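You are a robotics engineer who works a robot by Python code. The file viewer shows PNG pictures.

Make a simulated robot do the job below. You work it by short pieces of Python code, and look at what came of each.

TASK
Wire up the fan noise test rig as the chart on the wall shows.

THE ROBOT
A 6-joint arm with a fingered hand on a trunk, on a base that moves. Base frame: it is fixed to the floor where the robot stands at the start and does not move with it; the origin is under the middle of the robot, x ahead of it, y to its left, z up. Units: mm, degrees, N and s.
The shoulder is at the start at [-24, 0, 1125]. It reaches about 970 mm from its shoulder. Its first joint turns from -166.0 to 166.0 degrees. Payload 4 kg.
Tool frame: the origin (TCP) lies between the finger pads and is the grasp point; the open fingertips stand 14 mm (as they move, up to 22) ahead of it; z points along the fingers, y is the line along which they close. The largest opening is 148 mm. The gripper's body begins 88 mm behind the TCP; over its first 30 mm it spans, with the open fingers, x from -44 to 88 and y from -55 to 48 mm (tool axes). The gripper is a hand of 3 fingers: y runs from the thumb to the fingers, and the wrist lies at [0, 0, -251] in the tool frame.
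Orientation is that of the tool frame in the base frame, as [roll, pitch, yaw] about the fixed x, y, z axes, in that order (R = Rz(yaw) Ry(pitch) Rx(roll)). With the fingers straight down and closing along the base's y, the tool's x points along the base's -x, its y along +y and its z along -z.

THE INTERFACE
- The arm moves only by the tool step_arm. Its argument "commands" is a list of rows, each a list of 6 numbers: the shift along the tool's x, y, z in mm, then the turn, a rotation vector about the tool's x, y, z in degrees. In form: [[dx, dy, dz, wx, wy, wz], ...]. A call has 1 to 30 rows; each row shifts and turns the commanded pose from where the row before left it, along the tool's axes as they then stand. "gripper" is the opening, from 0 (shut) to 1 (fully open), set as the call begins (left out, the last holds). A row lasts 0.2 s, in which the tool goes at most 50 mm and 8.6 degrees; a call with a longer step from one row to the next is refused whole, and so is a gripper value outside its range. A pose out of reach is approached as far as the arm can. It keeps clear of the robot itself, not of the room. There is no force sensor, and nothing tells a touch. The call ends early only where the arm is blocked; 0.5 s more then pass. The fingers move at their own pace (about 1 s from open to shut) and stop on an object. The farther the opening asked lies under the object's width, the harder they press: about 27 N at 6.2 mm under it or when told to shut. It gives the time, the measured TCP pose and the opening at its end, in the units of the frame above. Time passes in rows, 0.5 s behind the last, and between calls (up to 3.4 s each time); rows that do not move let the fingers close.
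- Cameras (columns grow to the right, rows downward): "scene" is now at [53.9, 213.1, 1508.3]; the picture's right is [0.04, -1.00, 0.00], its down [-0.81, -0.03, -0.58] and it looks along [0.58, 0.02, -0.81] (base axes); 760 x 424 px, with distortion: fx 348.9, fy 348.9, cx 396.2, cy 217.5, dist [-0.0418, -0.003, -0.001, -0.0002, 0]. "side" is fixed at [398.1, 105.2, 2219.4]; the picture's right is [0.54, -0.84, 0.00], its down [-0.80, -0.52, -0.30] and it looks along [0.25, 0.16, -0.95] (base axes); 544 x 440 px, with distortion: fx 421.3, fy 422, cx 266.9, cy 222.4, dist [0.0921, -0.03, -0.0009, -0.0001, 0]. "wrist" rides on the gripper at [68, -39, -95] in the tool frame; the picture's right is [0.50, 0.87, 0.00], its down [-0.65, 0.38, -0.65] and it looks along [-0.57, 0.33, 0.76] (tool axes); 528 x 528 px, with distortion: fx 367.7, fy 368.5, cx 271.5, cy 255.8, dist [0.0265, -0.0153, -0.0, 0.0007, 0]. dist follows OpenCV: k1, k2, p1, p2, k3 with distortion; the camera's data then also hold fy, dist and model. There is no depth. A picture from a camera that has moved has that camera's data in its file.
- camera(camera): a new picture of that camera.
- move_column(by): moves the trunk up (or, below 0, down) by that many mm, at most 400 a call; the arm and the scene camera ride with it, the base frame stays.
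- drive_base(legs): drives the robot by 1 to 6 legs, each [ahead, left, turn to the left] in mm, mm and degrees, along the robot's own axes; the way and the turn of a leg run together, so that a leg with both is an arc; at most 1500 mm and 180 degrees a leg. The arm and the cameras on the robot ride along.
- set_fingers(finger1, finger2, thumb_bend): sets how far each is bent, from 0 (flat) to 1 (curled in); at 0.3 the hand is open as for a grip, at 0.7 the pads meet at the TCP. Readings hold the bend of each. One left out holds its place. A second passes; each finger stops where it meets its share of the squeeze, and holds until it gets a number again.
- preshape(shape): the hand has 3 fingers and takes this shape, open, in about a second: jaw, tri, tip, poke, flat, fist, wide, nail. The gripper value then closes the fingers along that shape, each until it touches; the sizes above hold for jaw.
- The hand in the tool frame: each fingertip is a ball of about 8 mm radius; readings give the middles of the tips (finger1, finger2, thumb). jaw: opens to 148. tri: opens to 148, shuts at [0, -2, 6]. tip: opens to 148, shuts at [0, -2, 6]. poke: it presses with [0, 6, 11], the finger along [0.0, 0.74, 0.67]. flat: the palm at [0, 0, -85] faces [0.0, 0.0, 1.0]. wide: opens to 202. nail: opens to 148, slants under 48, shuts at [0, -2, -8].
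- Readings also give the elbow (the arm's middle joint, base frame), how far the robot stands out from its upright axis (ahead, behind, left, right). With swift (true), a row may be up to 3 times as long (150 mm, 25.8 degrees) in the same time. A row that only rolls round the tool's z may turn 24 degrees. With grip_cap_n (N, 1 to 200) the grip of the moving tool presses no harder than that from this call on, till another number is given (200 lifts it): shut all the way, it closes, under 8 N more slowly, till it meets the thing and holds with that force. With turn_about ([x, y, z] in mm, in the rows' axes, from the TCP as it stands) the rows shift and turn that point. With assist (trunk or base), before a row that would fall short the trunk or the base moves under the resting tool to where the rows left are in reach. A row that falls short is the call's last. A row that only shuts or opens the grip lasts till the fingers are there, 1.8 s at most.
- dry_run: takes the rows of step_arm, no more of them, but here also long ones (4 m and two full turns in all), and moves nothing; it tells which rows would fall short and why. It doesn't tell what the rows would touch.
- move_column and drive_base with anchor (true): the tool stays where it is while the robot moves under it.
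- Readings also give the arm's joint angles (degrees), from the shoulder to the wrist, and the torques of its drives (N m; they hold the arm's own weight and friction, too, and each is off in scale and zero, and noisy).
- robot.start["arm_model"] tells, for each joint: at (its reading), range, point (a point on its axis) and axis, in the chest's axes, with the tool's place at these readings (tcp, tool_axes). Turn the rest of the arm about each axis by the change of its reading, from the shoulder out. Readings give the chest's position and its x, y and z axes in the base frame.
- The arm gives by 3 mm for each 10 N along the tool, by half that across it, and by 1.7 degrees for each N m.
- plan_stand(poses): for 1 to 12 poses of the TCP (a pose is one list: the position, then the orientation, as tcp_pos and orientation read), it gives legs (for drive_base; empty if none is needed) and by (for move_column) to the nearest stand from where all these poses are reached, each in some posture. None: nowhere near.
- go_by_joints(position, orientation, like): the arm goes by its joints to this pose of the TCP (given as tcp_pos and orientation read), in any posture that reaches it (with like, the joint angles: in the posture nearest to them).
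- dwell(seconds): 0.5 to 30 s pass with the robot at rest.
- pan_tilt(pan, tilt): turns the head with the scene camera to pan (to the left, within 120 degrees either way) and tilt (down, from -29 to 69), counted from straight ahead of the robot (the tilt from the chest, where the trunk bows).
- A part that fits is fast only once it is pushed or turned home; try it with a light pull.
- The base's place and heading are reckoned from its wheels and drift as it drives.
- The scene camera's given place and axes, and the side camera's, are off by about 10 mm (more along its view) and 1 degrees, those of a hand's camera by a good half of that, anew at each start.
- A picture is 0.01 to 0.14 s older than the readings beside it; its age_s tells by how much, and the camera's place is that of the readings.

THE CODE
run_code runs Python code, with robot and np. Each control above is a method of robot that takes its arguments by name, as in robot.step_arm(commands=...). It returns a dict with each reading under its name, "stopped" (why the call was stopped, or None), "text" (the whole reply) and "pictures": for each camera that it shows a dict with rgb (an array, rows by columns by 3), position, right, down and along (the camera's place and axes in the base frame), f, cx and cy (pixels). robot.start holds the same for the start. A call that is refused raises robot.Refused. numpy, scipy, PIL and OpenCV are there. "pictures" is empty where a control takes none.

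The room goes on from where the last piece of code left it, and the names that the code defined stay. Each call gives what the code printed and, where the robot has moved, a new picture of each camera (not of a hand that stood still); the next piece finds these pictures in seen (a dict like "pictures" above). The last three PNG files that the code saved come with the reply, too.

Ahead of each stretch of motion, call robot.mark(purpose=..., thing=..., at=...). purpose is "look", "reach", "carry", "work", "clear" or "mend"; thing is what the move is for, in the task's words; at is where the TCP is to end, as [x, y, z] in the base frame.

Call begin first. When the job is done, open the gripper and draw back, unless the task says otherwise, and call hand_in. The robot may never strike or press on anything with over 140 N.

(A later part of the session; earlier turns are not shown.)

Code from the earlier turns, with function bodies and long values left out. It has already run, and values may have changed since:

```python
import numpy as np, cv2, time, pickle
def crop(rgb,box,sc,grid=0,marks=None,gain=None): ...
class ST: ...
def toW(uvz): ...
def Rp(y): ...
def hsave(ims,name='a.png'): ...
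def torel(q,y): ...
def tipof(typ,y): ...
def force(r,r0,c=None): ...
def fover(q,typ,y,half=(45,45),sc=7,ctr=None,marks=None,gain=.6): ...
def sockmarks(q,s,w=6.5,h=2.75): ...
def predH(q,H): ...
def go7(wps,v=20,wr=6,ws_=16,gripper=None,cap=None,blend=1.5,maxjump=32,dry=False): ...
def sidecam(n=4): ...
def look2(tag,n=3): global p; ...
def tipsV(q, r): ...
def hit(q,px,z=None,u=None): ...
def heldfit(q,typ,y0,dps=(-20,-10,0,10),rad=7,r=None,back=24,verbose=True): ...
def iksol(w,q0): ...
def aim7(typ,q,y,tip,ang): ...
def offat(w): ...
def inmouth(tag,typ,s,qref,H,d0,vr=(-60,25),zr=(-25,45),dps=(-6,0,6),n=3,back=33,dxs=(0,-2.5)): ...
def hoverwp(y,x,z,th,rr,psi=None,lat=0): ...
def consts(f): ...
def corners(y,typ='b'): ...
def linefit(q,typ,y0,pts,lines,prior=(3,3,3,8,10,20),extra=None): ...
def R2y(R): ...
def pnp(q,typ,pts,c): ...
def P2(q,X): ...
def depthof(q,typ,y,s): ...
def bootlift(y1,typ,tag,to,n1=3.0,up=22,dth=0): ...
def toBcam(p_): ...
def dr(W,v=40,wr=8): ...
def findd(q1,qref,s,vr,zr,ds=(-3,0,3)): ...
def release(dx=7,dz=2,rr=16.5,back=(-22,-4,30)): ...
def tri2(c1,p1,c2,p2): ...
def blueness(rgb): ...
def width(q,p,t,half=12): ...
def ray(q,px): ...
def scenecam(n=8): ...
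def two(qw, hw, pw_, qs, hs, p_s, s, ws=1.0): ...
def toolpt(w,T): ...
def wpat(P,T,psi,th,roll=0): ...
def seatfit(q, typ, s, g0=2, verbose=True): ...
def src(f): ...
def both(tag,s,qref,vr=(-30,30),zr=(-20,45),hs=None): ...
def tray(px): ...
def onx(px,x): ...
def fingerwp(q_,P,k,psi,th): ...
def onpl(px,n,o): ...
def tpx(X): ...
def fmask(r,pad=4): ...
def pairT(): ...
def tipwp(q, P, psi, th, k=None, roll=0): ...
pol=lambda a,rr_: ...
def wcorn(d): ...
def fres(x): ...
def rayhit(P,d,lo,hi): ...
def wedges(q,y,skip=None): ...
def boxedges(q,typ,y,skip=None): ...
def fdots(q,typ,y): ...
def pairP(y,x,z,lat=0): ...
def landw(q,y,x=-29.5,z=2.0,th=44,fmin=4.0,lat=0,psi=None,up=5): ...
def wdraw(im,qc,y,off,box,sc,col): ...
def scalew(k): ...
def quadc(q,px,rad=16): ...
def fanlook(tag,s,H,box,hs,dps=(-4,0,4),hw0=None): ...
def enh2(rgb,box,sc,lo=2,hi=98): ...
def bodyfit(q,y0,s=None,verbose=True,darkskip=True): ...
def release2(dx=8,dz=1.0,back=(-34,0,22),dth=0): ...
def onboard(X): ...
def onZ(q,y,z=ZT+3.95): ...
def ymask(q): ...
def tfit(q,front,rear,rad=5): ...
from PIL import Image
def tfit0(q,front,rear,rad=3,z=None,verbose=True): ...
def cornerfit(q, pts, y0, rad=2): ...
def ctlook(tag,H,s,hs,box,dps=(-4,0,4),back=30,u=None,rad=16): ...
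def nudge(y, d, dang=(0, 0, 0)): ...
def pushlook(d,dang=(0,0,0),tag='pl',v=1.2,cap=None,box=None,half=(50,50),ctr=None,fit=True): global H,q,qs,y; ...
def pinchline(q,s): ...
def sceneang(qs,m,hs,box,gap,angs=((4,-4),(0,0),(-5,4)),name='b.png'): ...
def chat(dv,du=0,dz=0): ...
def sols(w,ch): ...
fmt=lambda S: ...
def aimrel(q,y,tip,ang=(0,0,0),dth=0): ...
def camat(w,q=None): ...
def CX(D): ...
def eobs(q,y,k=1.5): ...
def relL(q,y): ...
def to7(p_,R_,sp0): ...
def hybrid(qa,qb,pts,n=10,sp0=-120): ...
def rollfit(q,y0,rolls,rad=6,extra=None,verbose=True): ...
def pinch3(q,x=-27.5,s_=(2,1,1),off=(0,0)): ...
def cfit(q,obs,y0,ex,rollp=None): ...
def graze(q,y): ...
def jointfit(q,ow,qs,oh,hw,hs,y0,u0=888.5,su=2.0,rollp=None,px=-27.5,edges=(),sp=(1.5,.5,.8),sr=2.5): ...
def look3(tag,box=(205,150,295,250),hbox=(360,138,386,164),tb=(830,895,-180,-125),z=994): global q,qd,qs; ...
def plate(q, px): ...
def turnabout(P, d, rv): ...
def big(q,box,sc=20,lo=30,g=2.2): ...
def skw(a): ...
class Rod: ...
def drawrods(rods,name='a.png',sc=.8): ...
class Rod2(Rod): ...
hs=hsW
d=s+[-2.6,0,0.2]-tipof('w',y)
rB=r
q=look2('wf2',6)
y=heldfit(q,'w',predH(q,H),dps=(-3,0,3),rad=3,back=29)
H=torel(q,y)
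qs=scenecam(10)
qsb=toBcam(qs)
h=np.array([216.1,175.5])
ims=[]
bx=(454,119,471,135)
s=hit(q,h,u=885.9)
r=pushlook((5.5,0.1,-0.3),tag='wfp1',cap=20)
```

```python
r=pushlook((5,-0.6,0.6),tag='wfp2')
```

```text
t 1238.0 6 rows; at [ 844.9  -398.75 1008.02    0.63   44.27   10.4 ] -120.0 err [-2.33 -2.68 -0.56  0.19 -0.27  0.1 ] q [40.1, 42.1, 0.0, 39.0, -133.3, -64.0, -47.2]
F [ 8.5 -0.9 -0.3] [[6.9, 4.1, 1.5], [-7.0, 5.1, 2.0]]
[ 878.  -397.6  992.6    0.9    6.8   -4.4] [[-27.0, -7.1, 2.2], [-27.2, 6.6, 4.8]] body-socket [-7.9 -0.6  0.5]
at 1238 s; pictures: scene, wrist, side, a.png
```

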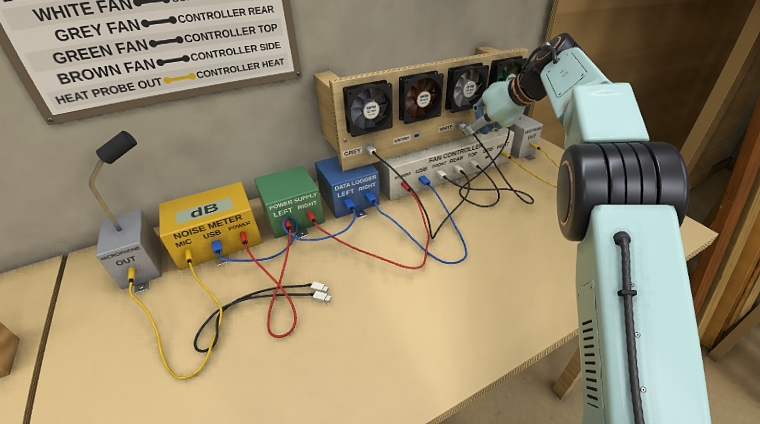

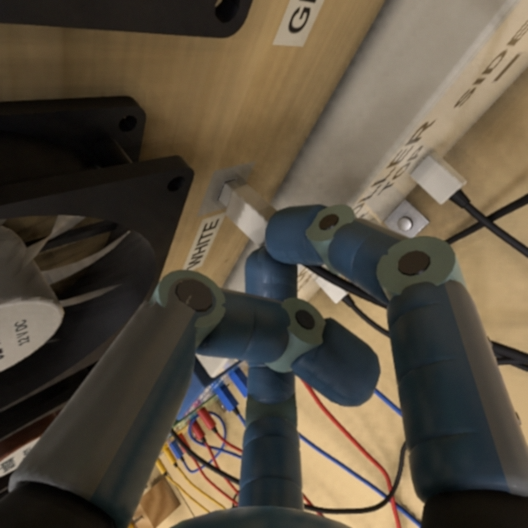

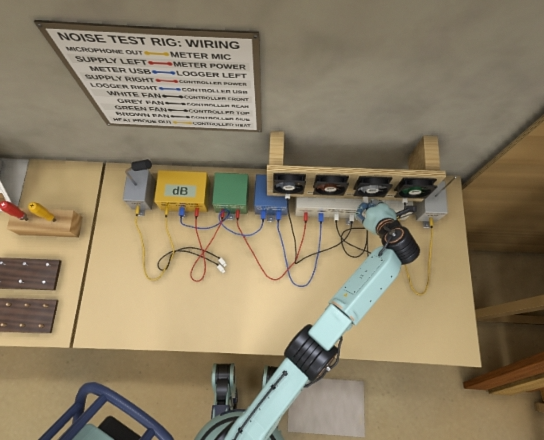

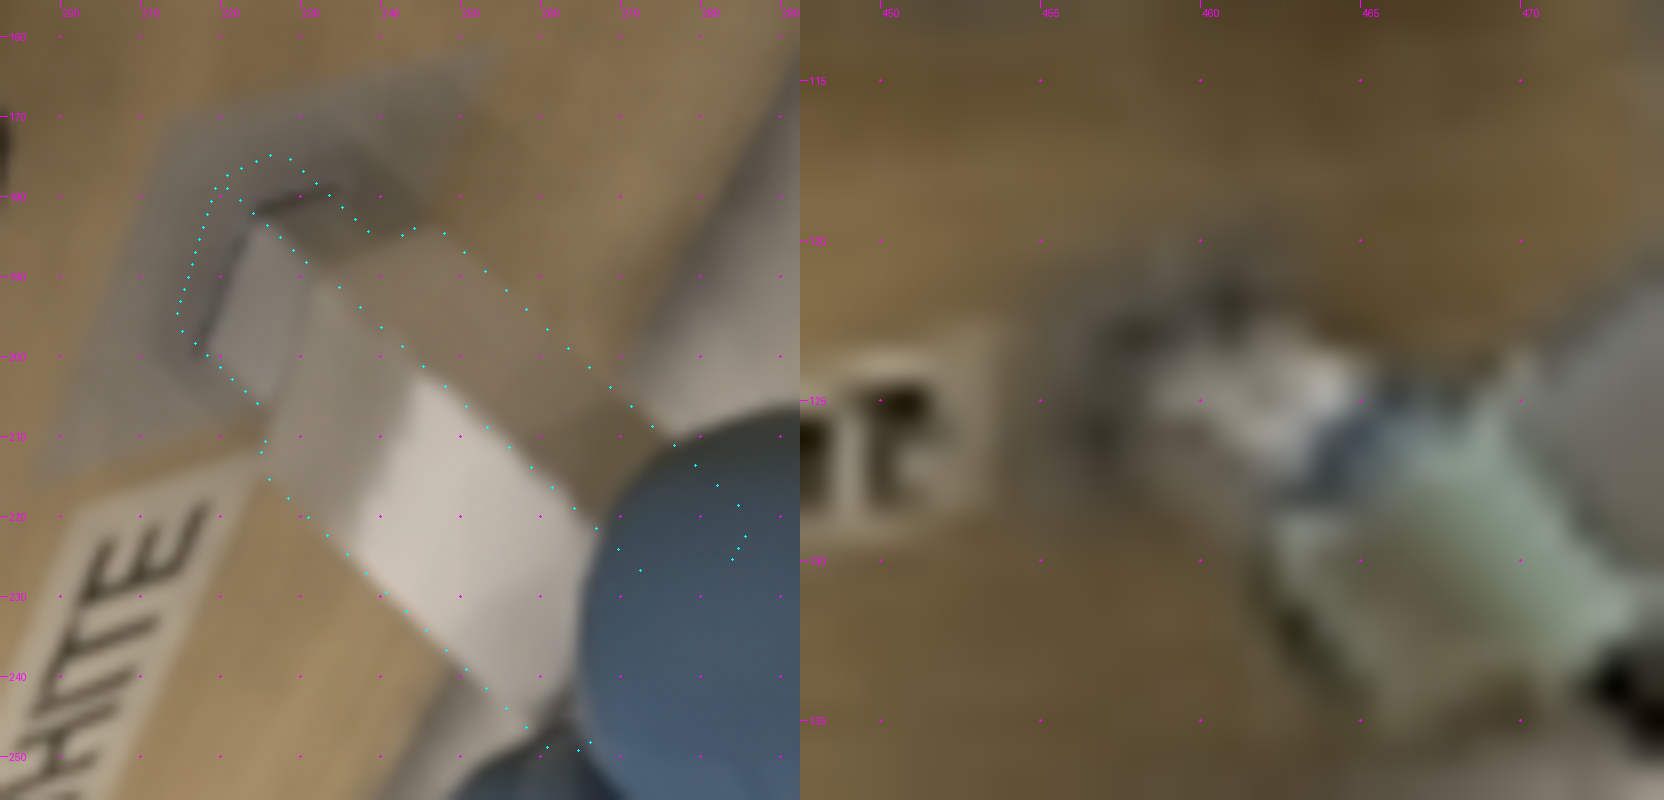

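```python
r=pushlook((5,-0.2,1.2),tag='wfp3')
```

```text
t 1239.5 6 rows; at [ 849.9  -398.95 1009.22    0.63   44.27   10.4 ] -120.0 err [-4.78 -3.06 -0.76  0.09 -0.27  0.  ] q [39.9, 43.2, 0.0, 36.2, -134.1, -65.1, -45.7]
F [11.9  1.1 -0.2] [[7.8, 3.6, 1.2], [-6.8, 7.7, 1.6]]
[ 883.2 -398.4  993.4    3.4    7.3   -4.6] [[-27.1, -7.6, 4.6], [-29.1, 7.4, 5.6]] body-socket [-2.7 -1.4  1.3]
at 1240 s; pictures: scene, wrist, side, a.png
```

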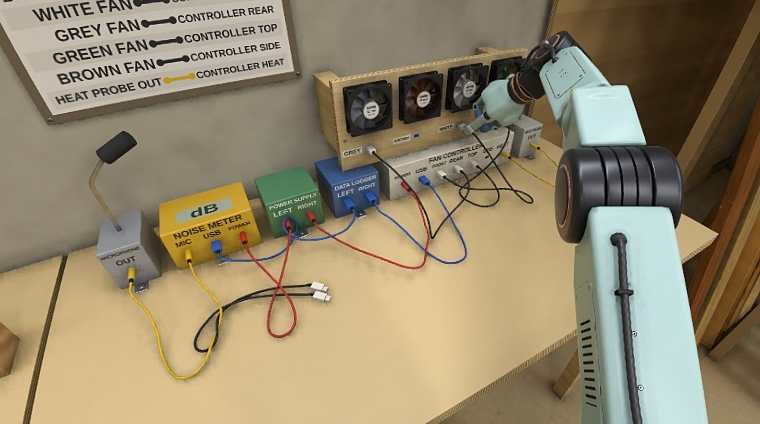

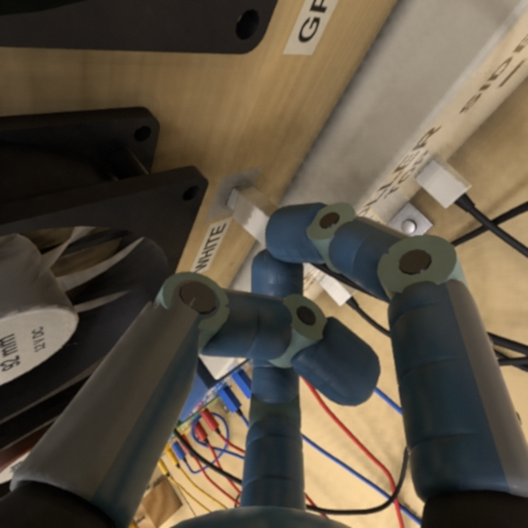

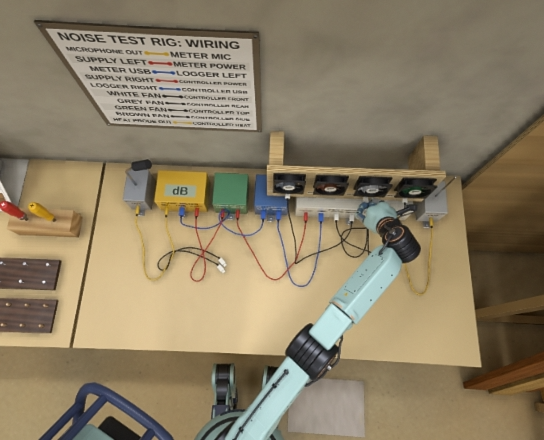

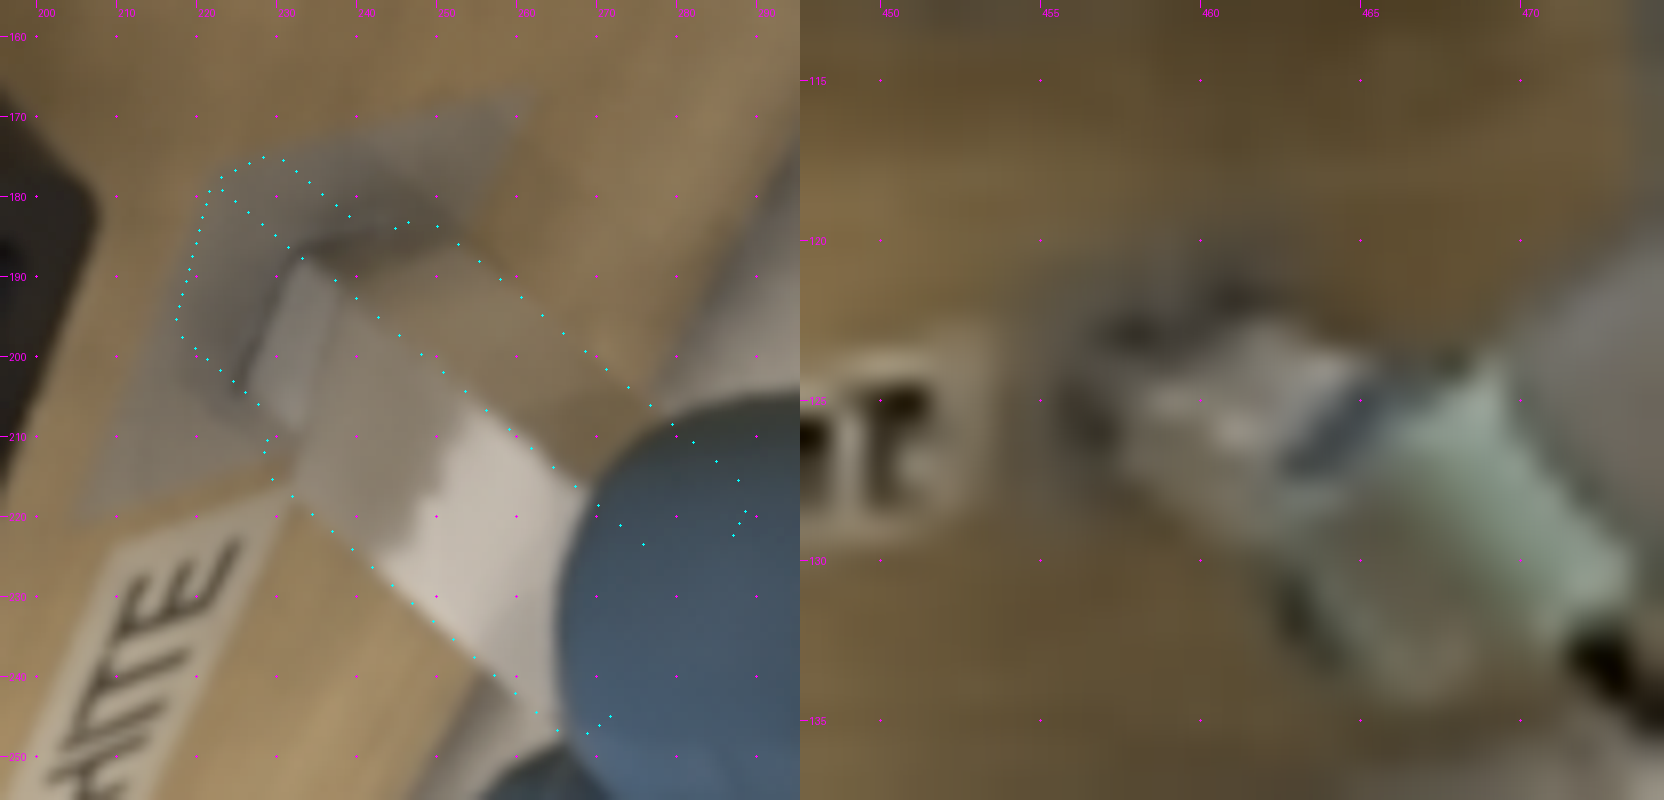

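```python
q=look2('wfp3b',12)
a=np.array(crop(q['rgb'],(205,160,305,270),9,grid=5,gain=1.0)).astype(float); Image.fromarray(np.clip((a-60)*2.0,0,255).astype(np.uint8)).save('a.png')
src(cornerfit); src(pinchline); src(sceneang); print(np.round(tipsV(q,ST.r)-s,1))
```

```text
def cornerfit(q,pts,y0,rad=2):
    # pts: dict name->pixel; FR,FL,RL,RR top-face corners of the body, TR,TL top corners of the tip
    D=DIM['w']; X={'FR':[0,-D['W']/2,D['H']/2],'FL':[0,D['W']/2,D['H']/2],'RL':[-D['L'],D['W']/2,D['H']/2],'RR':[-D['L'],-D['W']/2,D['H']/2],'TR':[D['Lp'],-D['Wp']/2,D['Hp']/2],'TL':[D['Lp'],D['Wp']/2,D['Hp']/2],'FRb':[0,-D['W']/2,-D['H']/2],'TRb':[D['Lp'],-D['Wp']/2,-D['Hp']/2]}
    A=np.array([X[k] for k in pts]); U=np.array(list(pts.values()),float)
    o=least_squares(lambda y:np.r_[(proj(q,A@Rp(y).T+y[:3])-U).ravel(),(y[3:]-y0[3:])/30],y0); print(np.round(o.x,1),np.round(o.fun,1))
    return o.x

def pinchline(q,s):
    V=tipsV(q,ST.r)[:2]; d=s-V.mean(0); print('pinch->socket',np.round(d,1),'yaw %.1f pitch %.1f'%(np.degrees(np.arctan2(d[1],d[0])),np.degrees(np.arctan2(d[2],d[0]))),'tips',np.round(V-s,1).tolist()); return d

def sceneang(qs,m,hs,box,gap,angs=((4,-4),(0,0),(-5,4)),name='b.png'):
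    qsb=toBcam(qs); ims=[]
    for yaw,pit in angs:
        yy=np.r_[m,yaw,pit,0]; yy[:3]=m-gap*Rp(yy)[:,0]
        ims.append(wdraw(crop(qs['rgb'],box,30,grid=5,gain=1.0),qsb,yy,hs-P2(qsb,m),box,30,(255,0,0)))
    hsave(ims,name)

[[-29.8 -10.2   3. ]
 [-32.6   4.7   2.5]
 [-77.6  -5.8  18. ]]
at 1240 s; pictures: a.png
```

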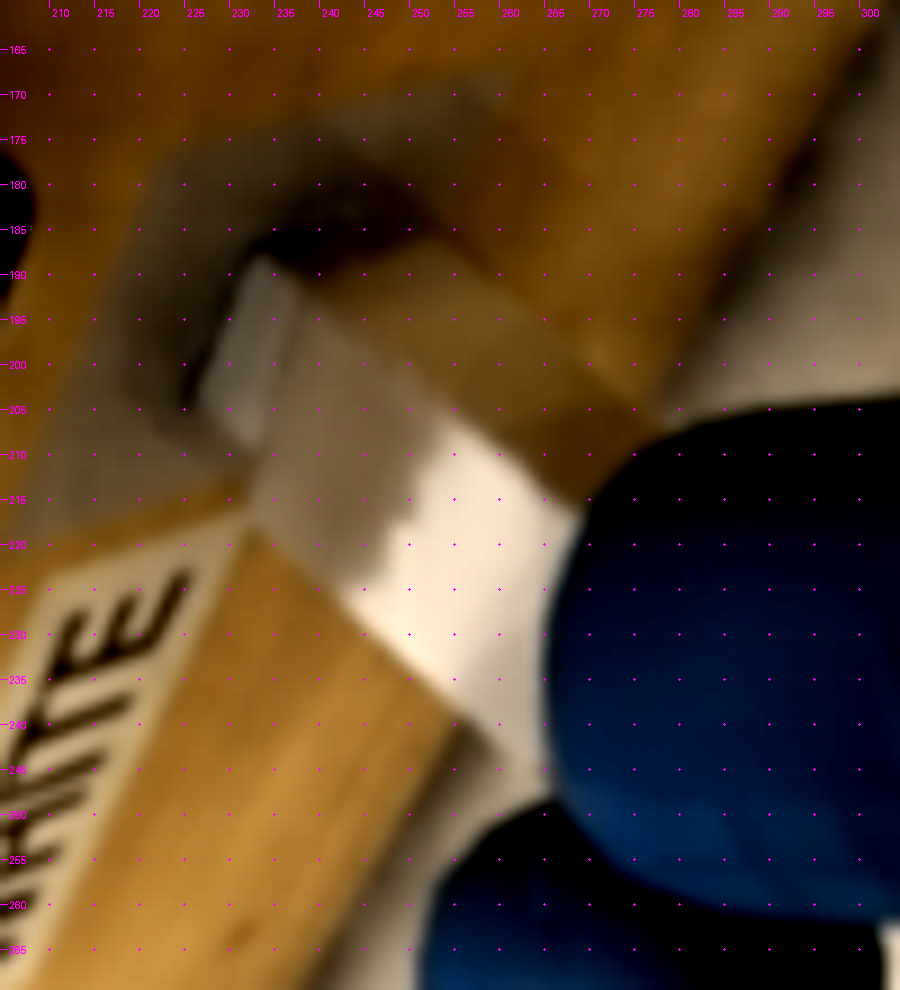

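```python
m=hit(q,(234.3,196.2),u=885.9); print(m,s)
qs=scenecam(14)
ims=[]
for yaw,pit in [(0,0),(0,6),(6,0)]:
    yy=np.r_[m,yaw,pit,0]; yy[:3]=m-3.8*Rp(yy)[:,0]; ims.append(fover(q,'w',yy,half=(38,45),sc=8,ctr=(250,212),gain=.8))
hsave(ims,'a.png')
sceneang(qs,m,hs,(453,118,473,136),3.8,angs=((0,0),(0,6),(6,0)))
pinchline(q,m)
```

```text
[ 885.9  -396.5   992.18] [ 885.9  -397.04  992.06]
pinch->socket [31.2  3.3 -2.6] yaw 6.0 pitch -4.8 tips [[-29.8, -10.7, 2.9], [-32.6, 4.1, 2.4]]
at 1240 s; pictures: a.png, b.png
```

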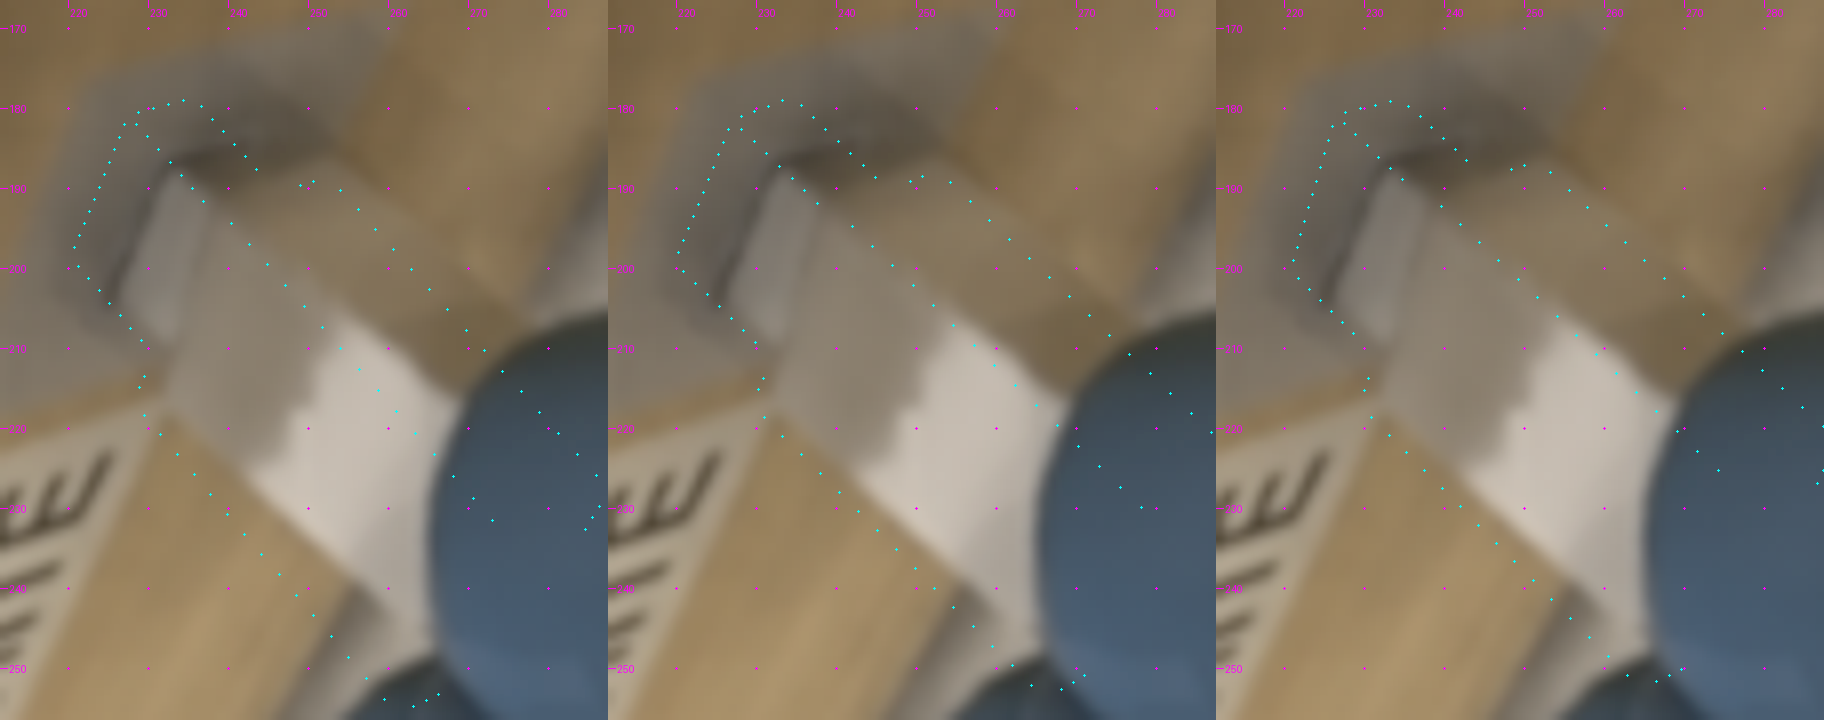

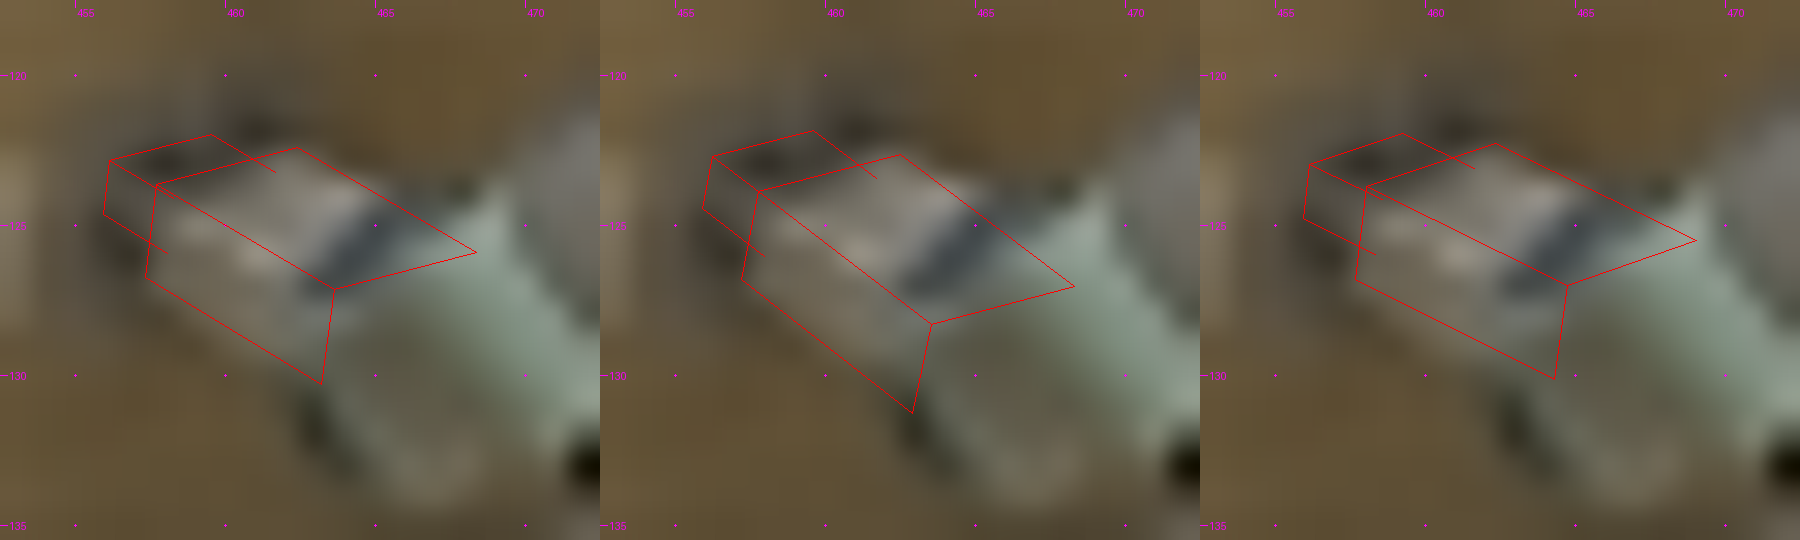

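```python
r=pushlook((2.5,2.6,0.2),tag='wfp4',v=1.0); pinchline(q,m)
```

```text
t 1241.0 5 rows; at [ 852.4  -396.35 1009.42    0.63   44.27   10.4 ] -120.0 err [-3.49 -3.58 -0.75 -0.11 -0.37 -0.1 ] q [39.6, 43.4, 0.0, 35.9, -134.5, -64.7, -45.2]
F [ 9.2  5.  -0.6] [[6.6, 6.9, 2.2], [-5.9, 3.6, 1.5]]
[ 886.3 -395.9  990.8    2.9    2.7   -4.1] [[-29.5, -5.8, 0.9], [-26.8, 5.5, 6.6]] body-socket [ 0.4  1.2 -1.2]
pinch->socket [27.8  0.7 -1. ] yaw 1.4 pitch -2.1 tips [[-28.7, -6.6, -1.5], [-26.9, 5.2, 3.5]]
at 1241 s; pictures: scene, wrist, side, a.png
```

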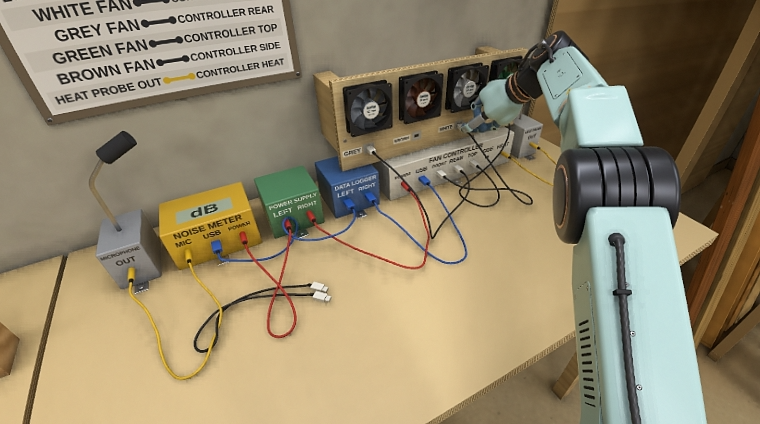

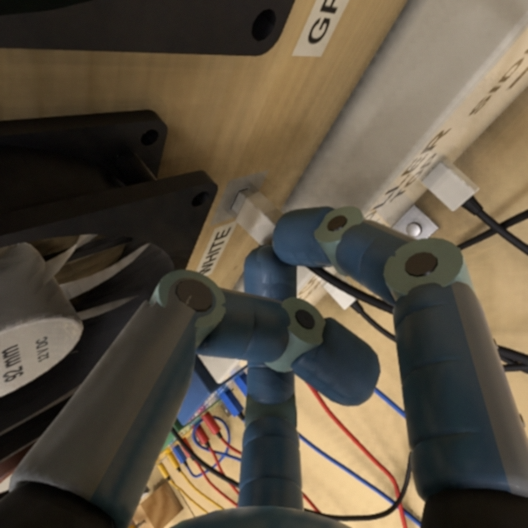

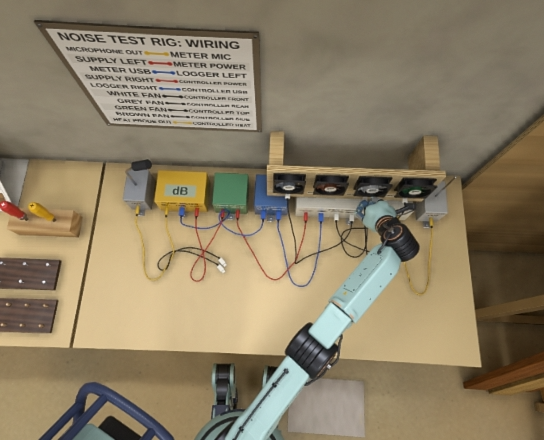

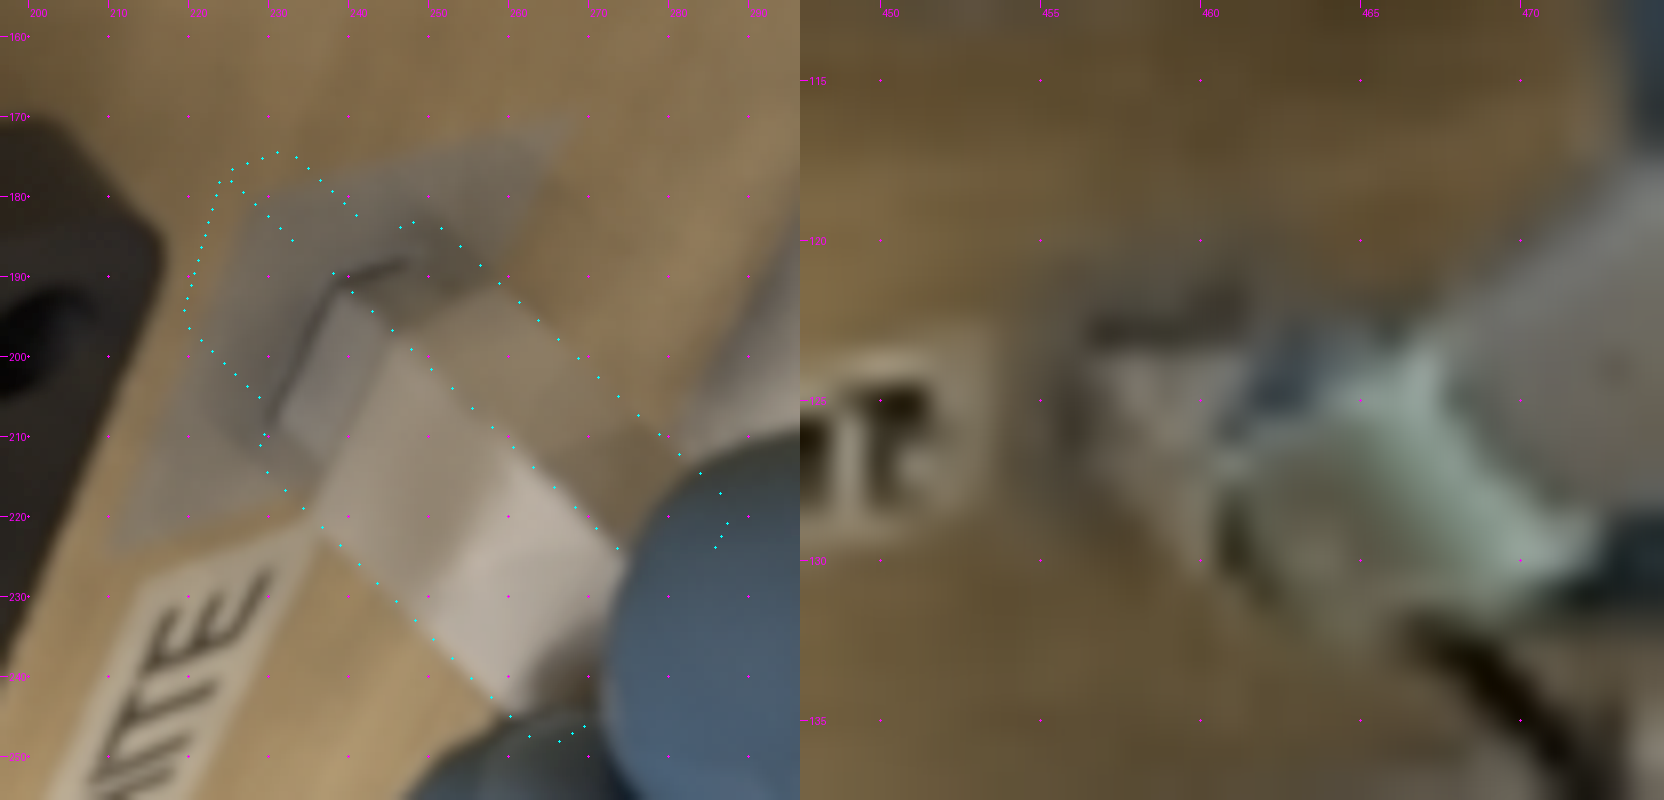

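```python
q=look2('wfp4b',12); qs=scenecam(14); qd=sidecam(10)
a=np.array(crop(q['rgb'],(205,165,315,285),8,grid=5,gain=1.0)).astype(float); Image.fromarray(np.clip((a-45)*1.9,0,255).astype(np.uint8)).save('c.png')
m=hit(q,(239.2,199.0),u=885.9); print(m,s)
ims=[]; angs=[(0,0),(-6,8),(-10,14)]
for yaw,pit in angs:
    yy=np.r_[m,yaw,pit,0]; yy[:3]=m-5*Rp(yy)[:,0]; ims.append(fover(q,'w',yy,half=(38,45),sc=8,ctr=(255,215),gain=.8))
hsave(ims,'a.png')
sceneang(qs,m,hs,(453,118,473,136),5,angs=angs)
pinchline(q,m)
```

```text
[ 885.9  -395.6   990.81] [ 885.9  -397.04  992.06]
pinch->socket [27.8  1.6 -2.4] yaw 3.3 pitch -4.9 tips [[-28.7, -7.5, -0.1], [-26.9, 4.3, 4.9]]
at 1241 s; pictures: c.png, a.png, b.png
```

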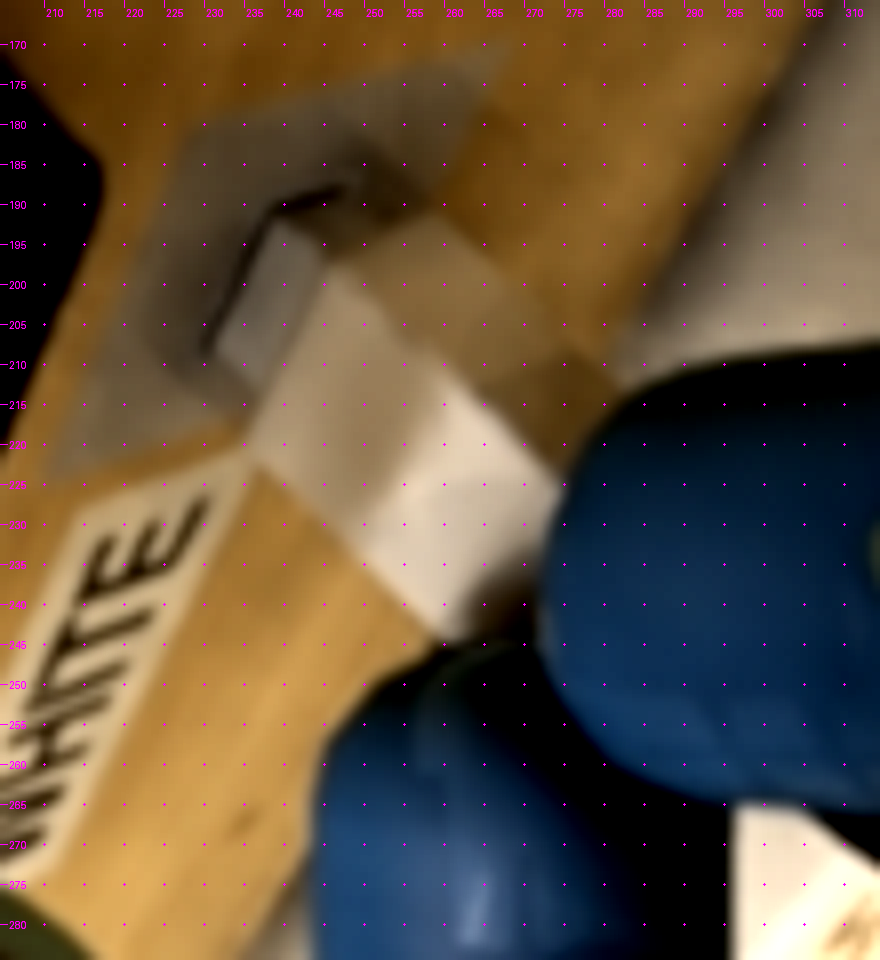

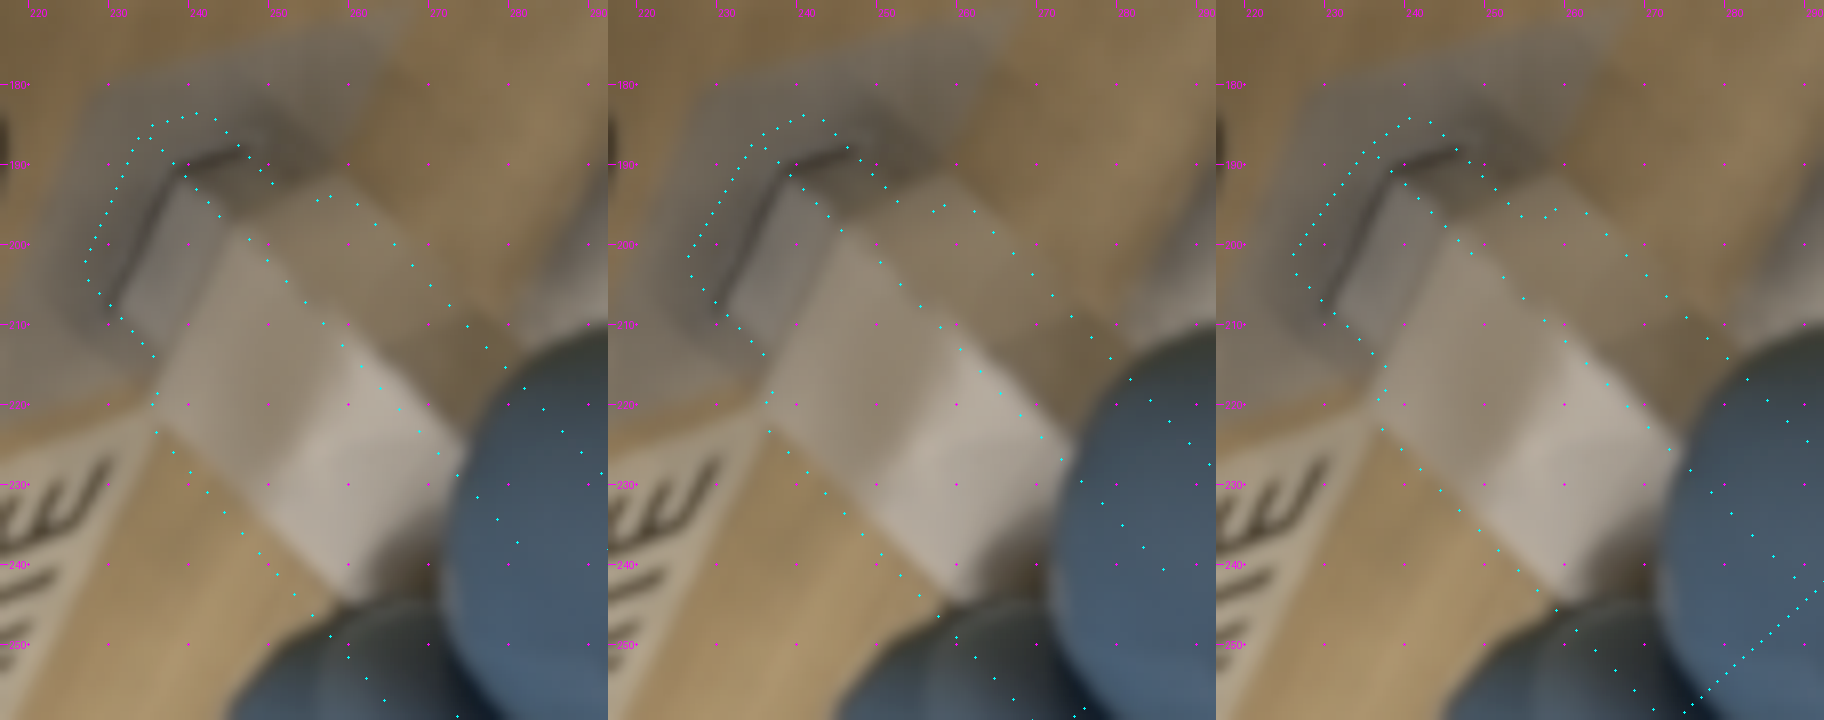

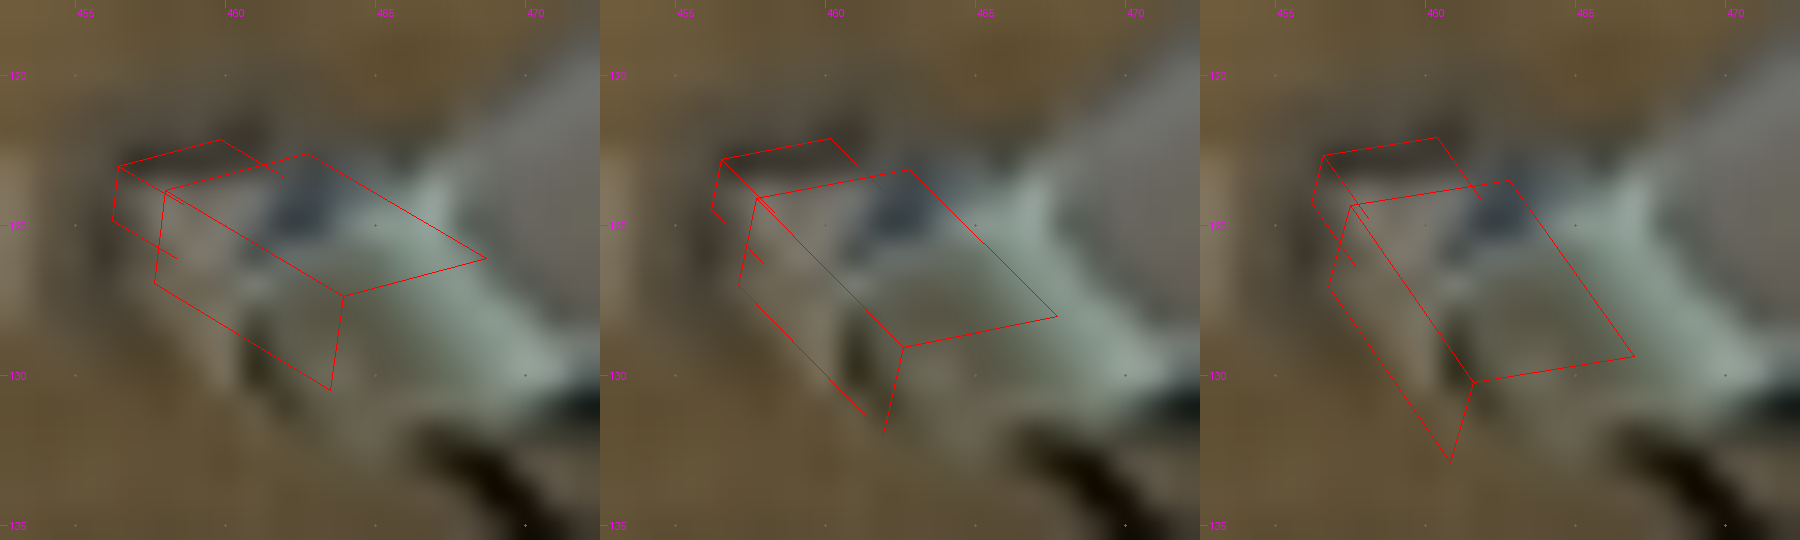

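```python
robot.mark(purpose="mend", thing=ST.thing, at=list(np.round(toW(ST.w[:3]+[-5,-2,7]),0)))
r=go7([ST.w+[-2.5,-1.5,3.5,0,0,0],ST.w+[-5,-2,7.5,0,0,0]],v=1.6,blend=.5,cap=14); print(force(r,rB)[0],r['fingertips'])
q=look2('wfu',10); qs=scenecam(12)
a=np.array(crop(q['rgb'],(205,165,315,285),7,grid=5,gain=1.0)).astype(float); hsave([Image.fromarray(np.clip((a-45)*1.9,0,255).astype(np.uint8)),crop(qs['rgb'],(450,115,478,141),32,grid=5,gain=1.0)],'a.png')
pinchline(q,m)
```

```text
t 1243.0 7 rows; at [ 847.4  -398.35 1016.92    0.63   44.27   10.4 ] -120.0 err [ 0.67 -0.64 -2.17  0.09 -0.17  0.  ] q [39.9, 43.2, 0.0, 35.2, -134.2, -65.5, -44.9]
[-0.32 -0.06  0.19] [[3.0, -2.2, -1.9], [-7.6, 4.2, 2.5], [-0.1, 27.1, -41.8]]
pinch->socket [ 27.4  -0.1 -13. ] yaw -0.2 pitch -25.5 tips [[-26.5, -5.8, 15.8], [-28.2, 6.0, 10.2]]
at 1243 s; pictures: scene, wrist, side, a.png
```

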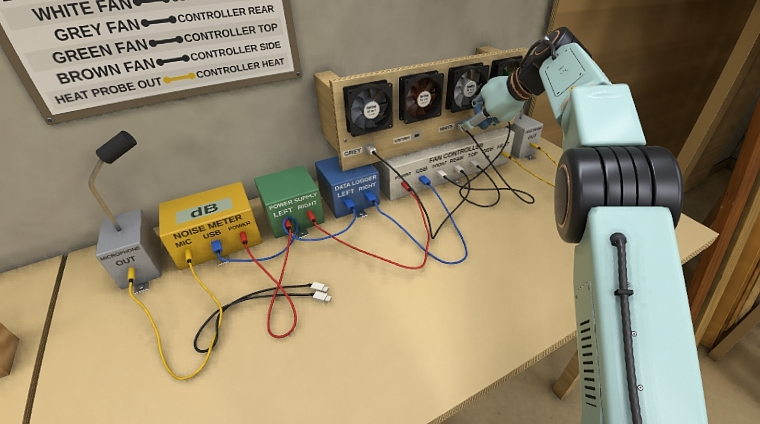

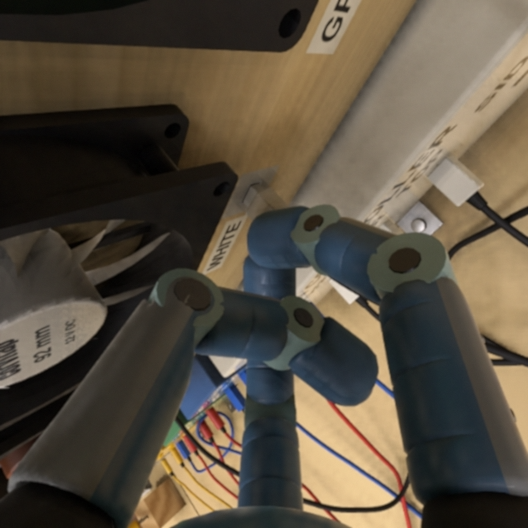

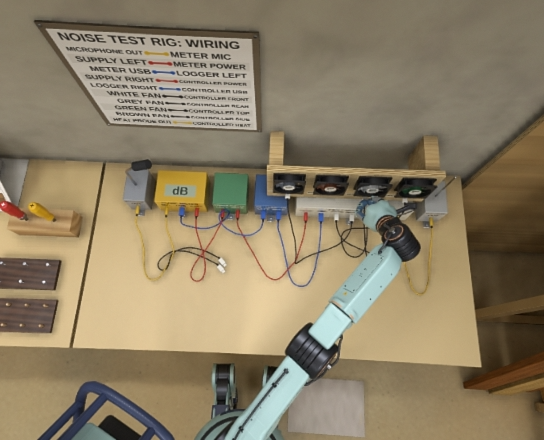

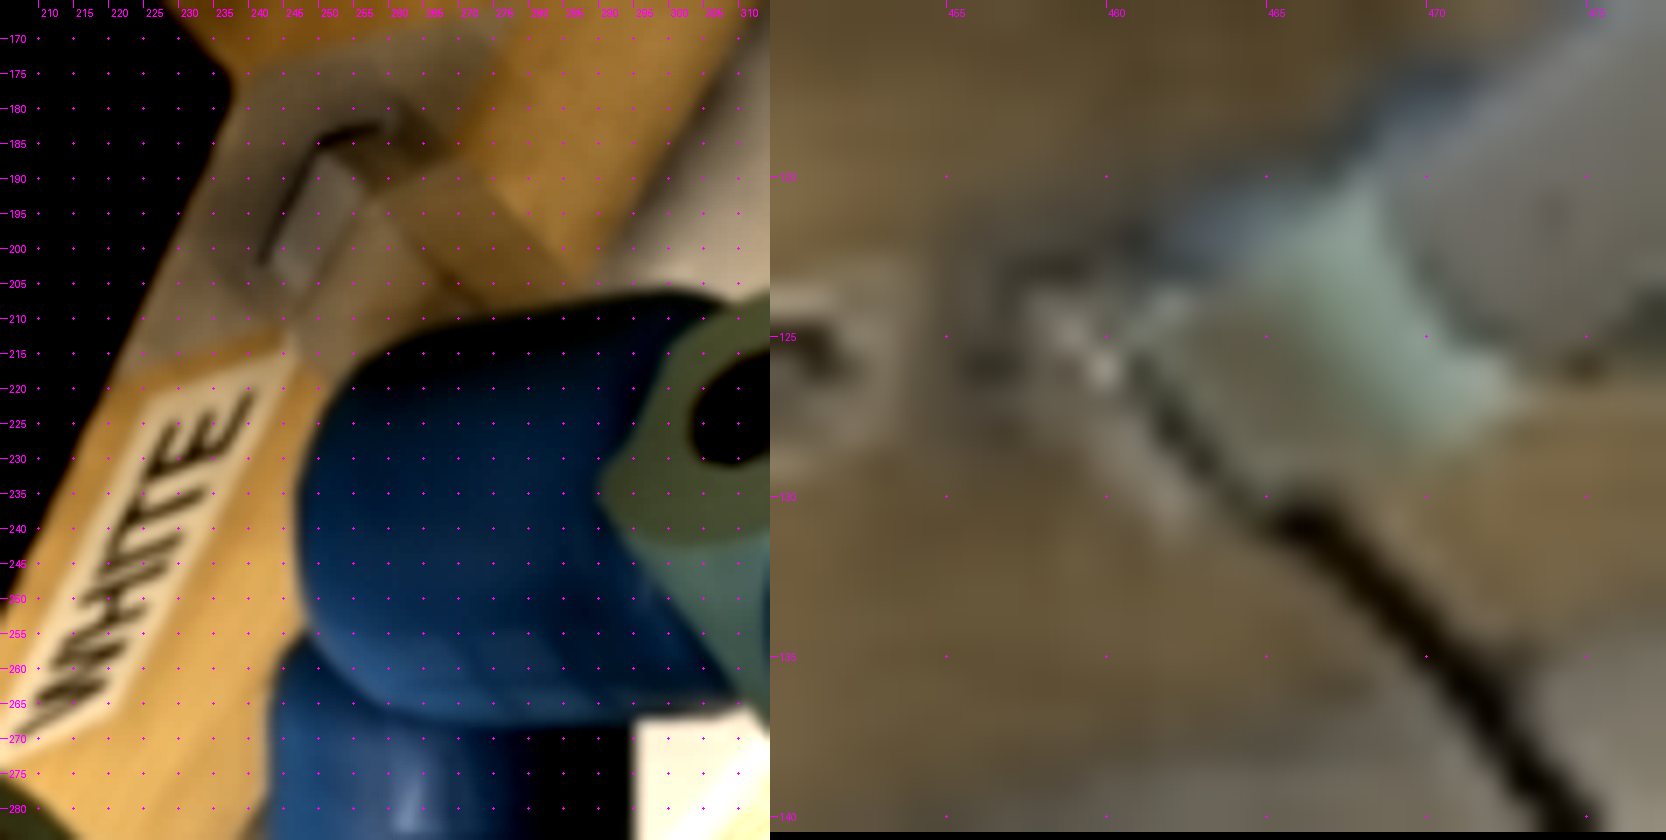

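```python
r=go7([ST.w+[-7,0,0.5,0,0,0]],v=3)
r=robot.set_fingers(finger1=.66,finger2=.66); ST.r=r; print(r['fingertips'])
q=look2('wfo',10); qs=scenecam(12)
a=np.array(crop(q['rgb'],(205,150,315,270),7,grid=5,gain=1.0)).astype(float); hsave([Image.fromarray(np.clip((a-45)*1.9,0,255).astype(np.uint8)),crop(qs['rgb'],(450,115,478,141),32,grid=5,gain=1.0)],'a.png')
pinchline(q,m)
```

```text
t 1244.3 4 rows; at [ 840.4  -398.35 1017.42    0.63   44.27   10.4 ] -120.0 err [ 1.79 -1.33 -2.07  0.09 -0.17  0.  ] q [40.3, 41.4, 0.0, 38.9, -133.4, -64.6, -46.7]
[[12.9, 7.7, 5.7], [-13.4, 8.0, 5.8], [0.3, 27.7, -40.6]]
pinch->socket [34.4  0.1 -5.3] yaw 0.2 pitch -8.8 tips [[-34.1, -13.1, 3.1], [-34.6, 12.8, 7.6]]
at 1246 s; pictures: scene, wrist, side, a.png
```

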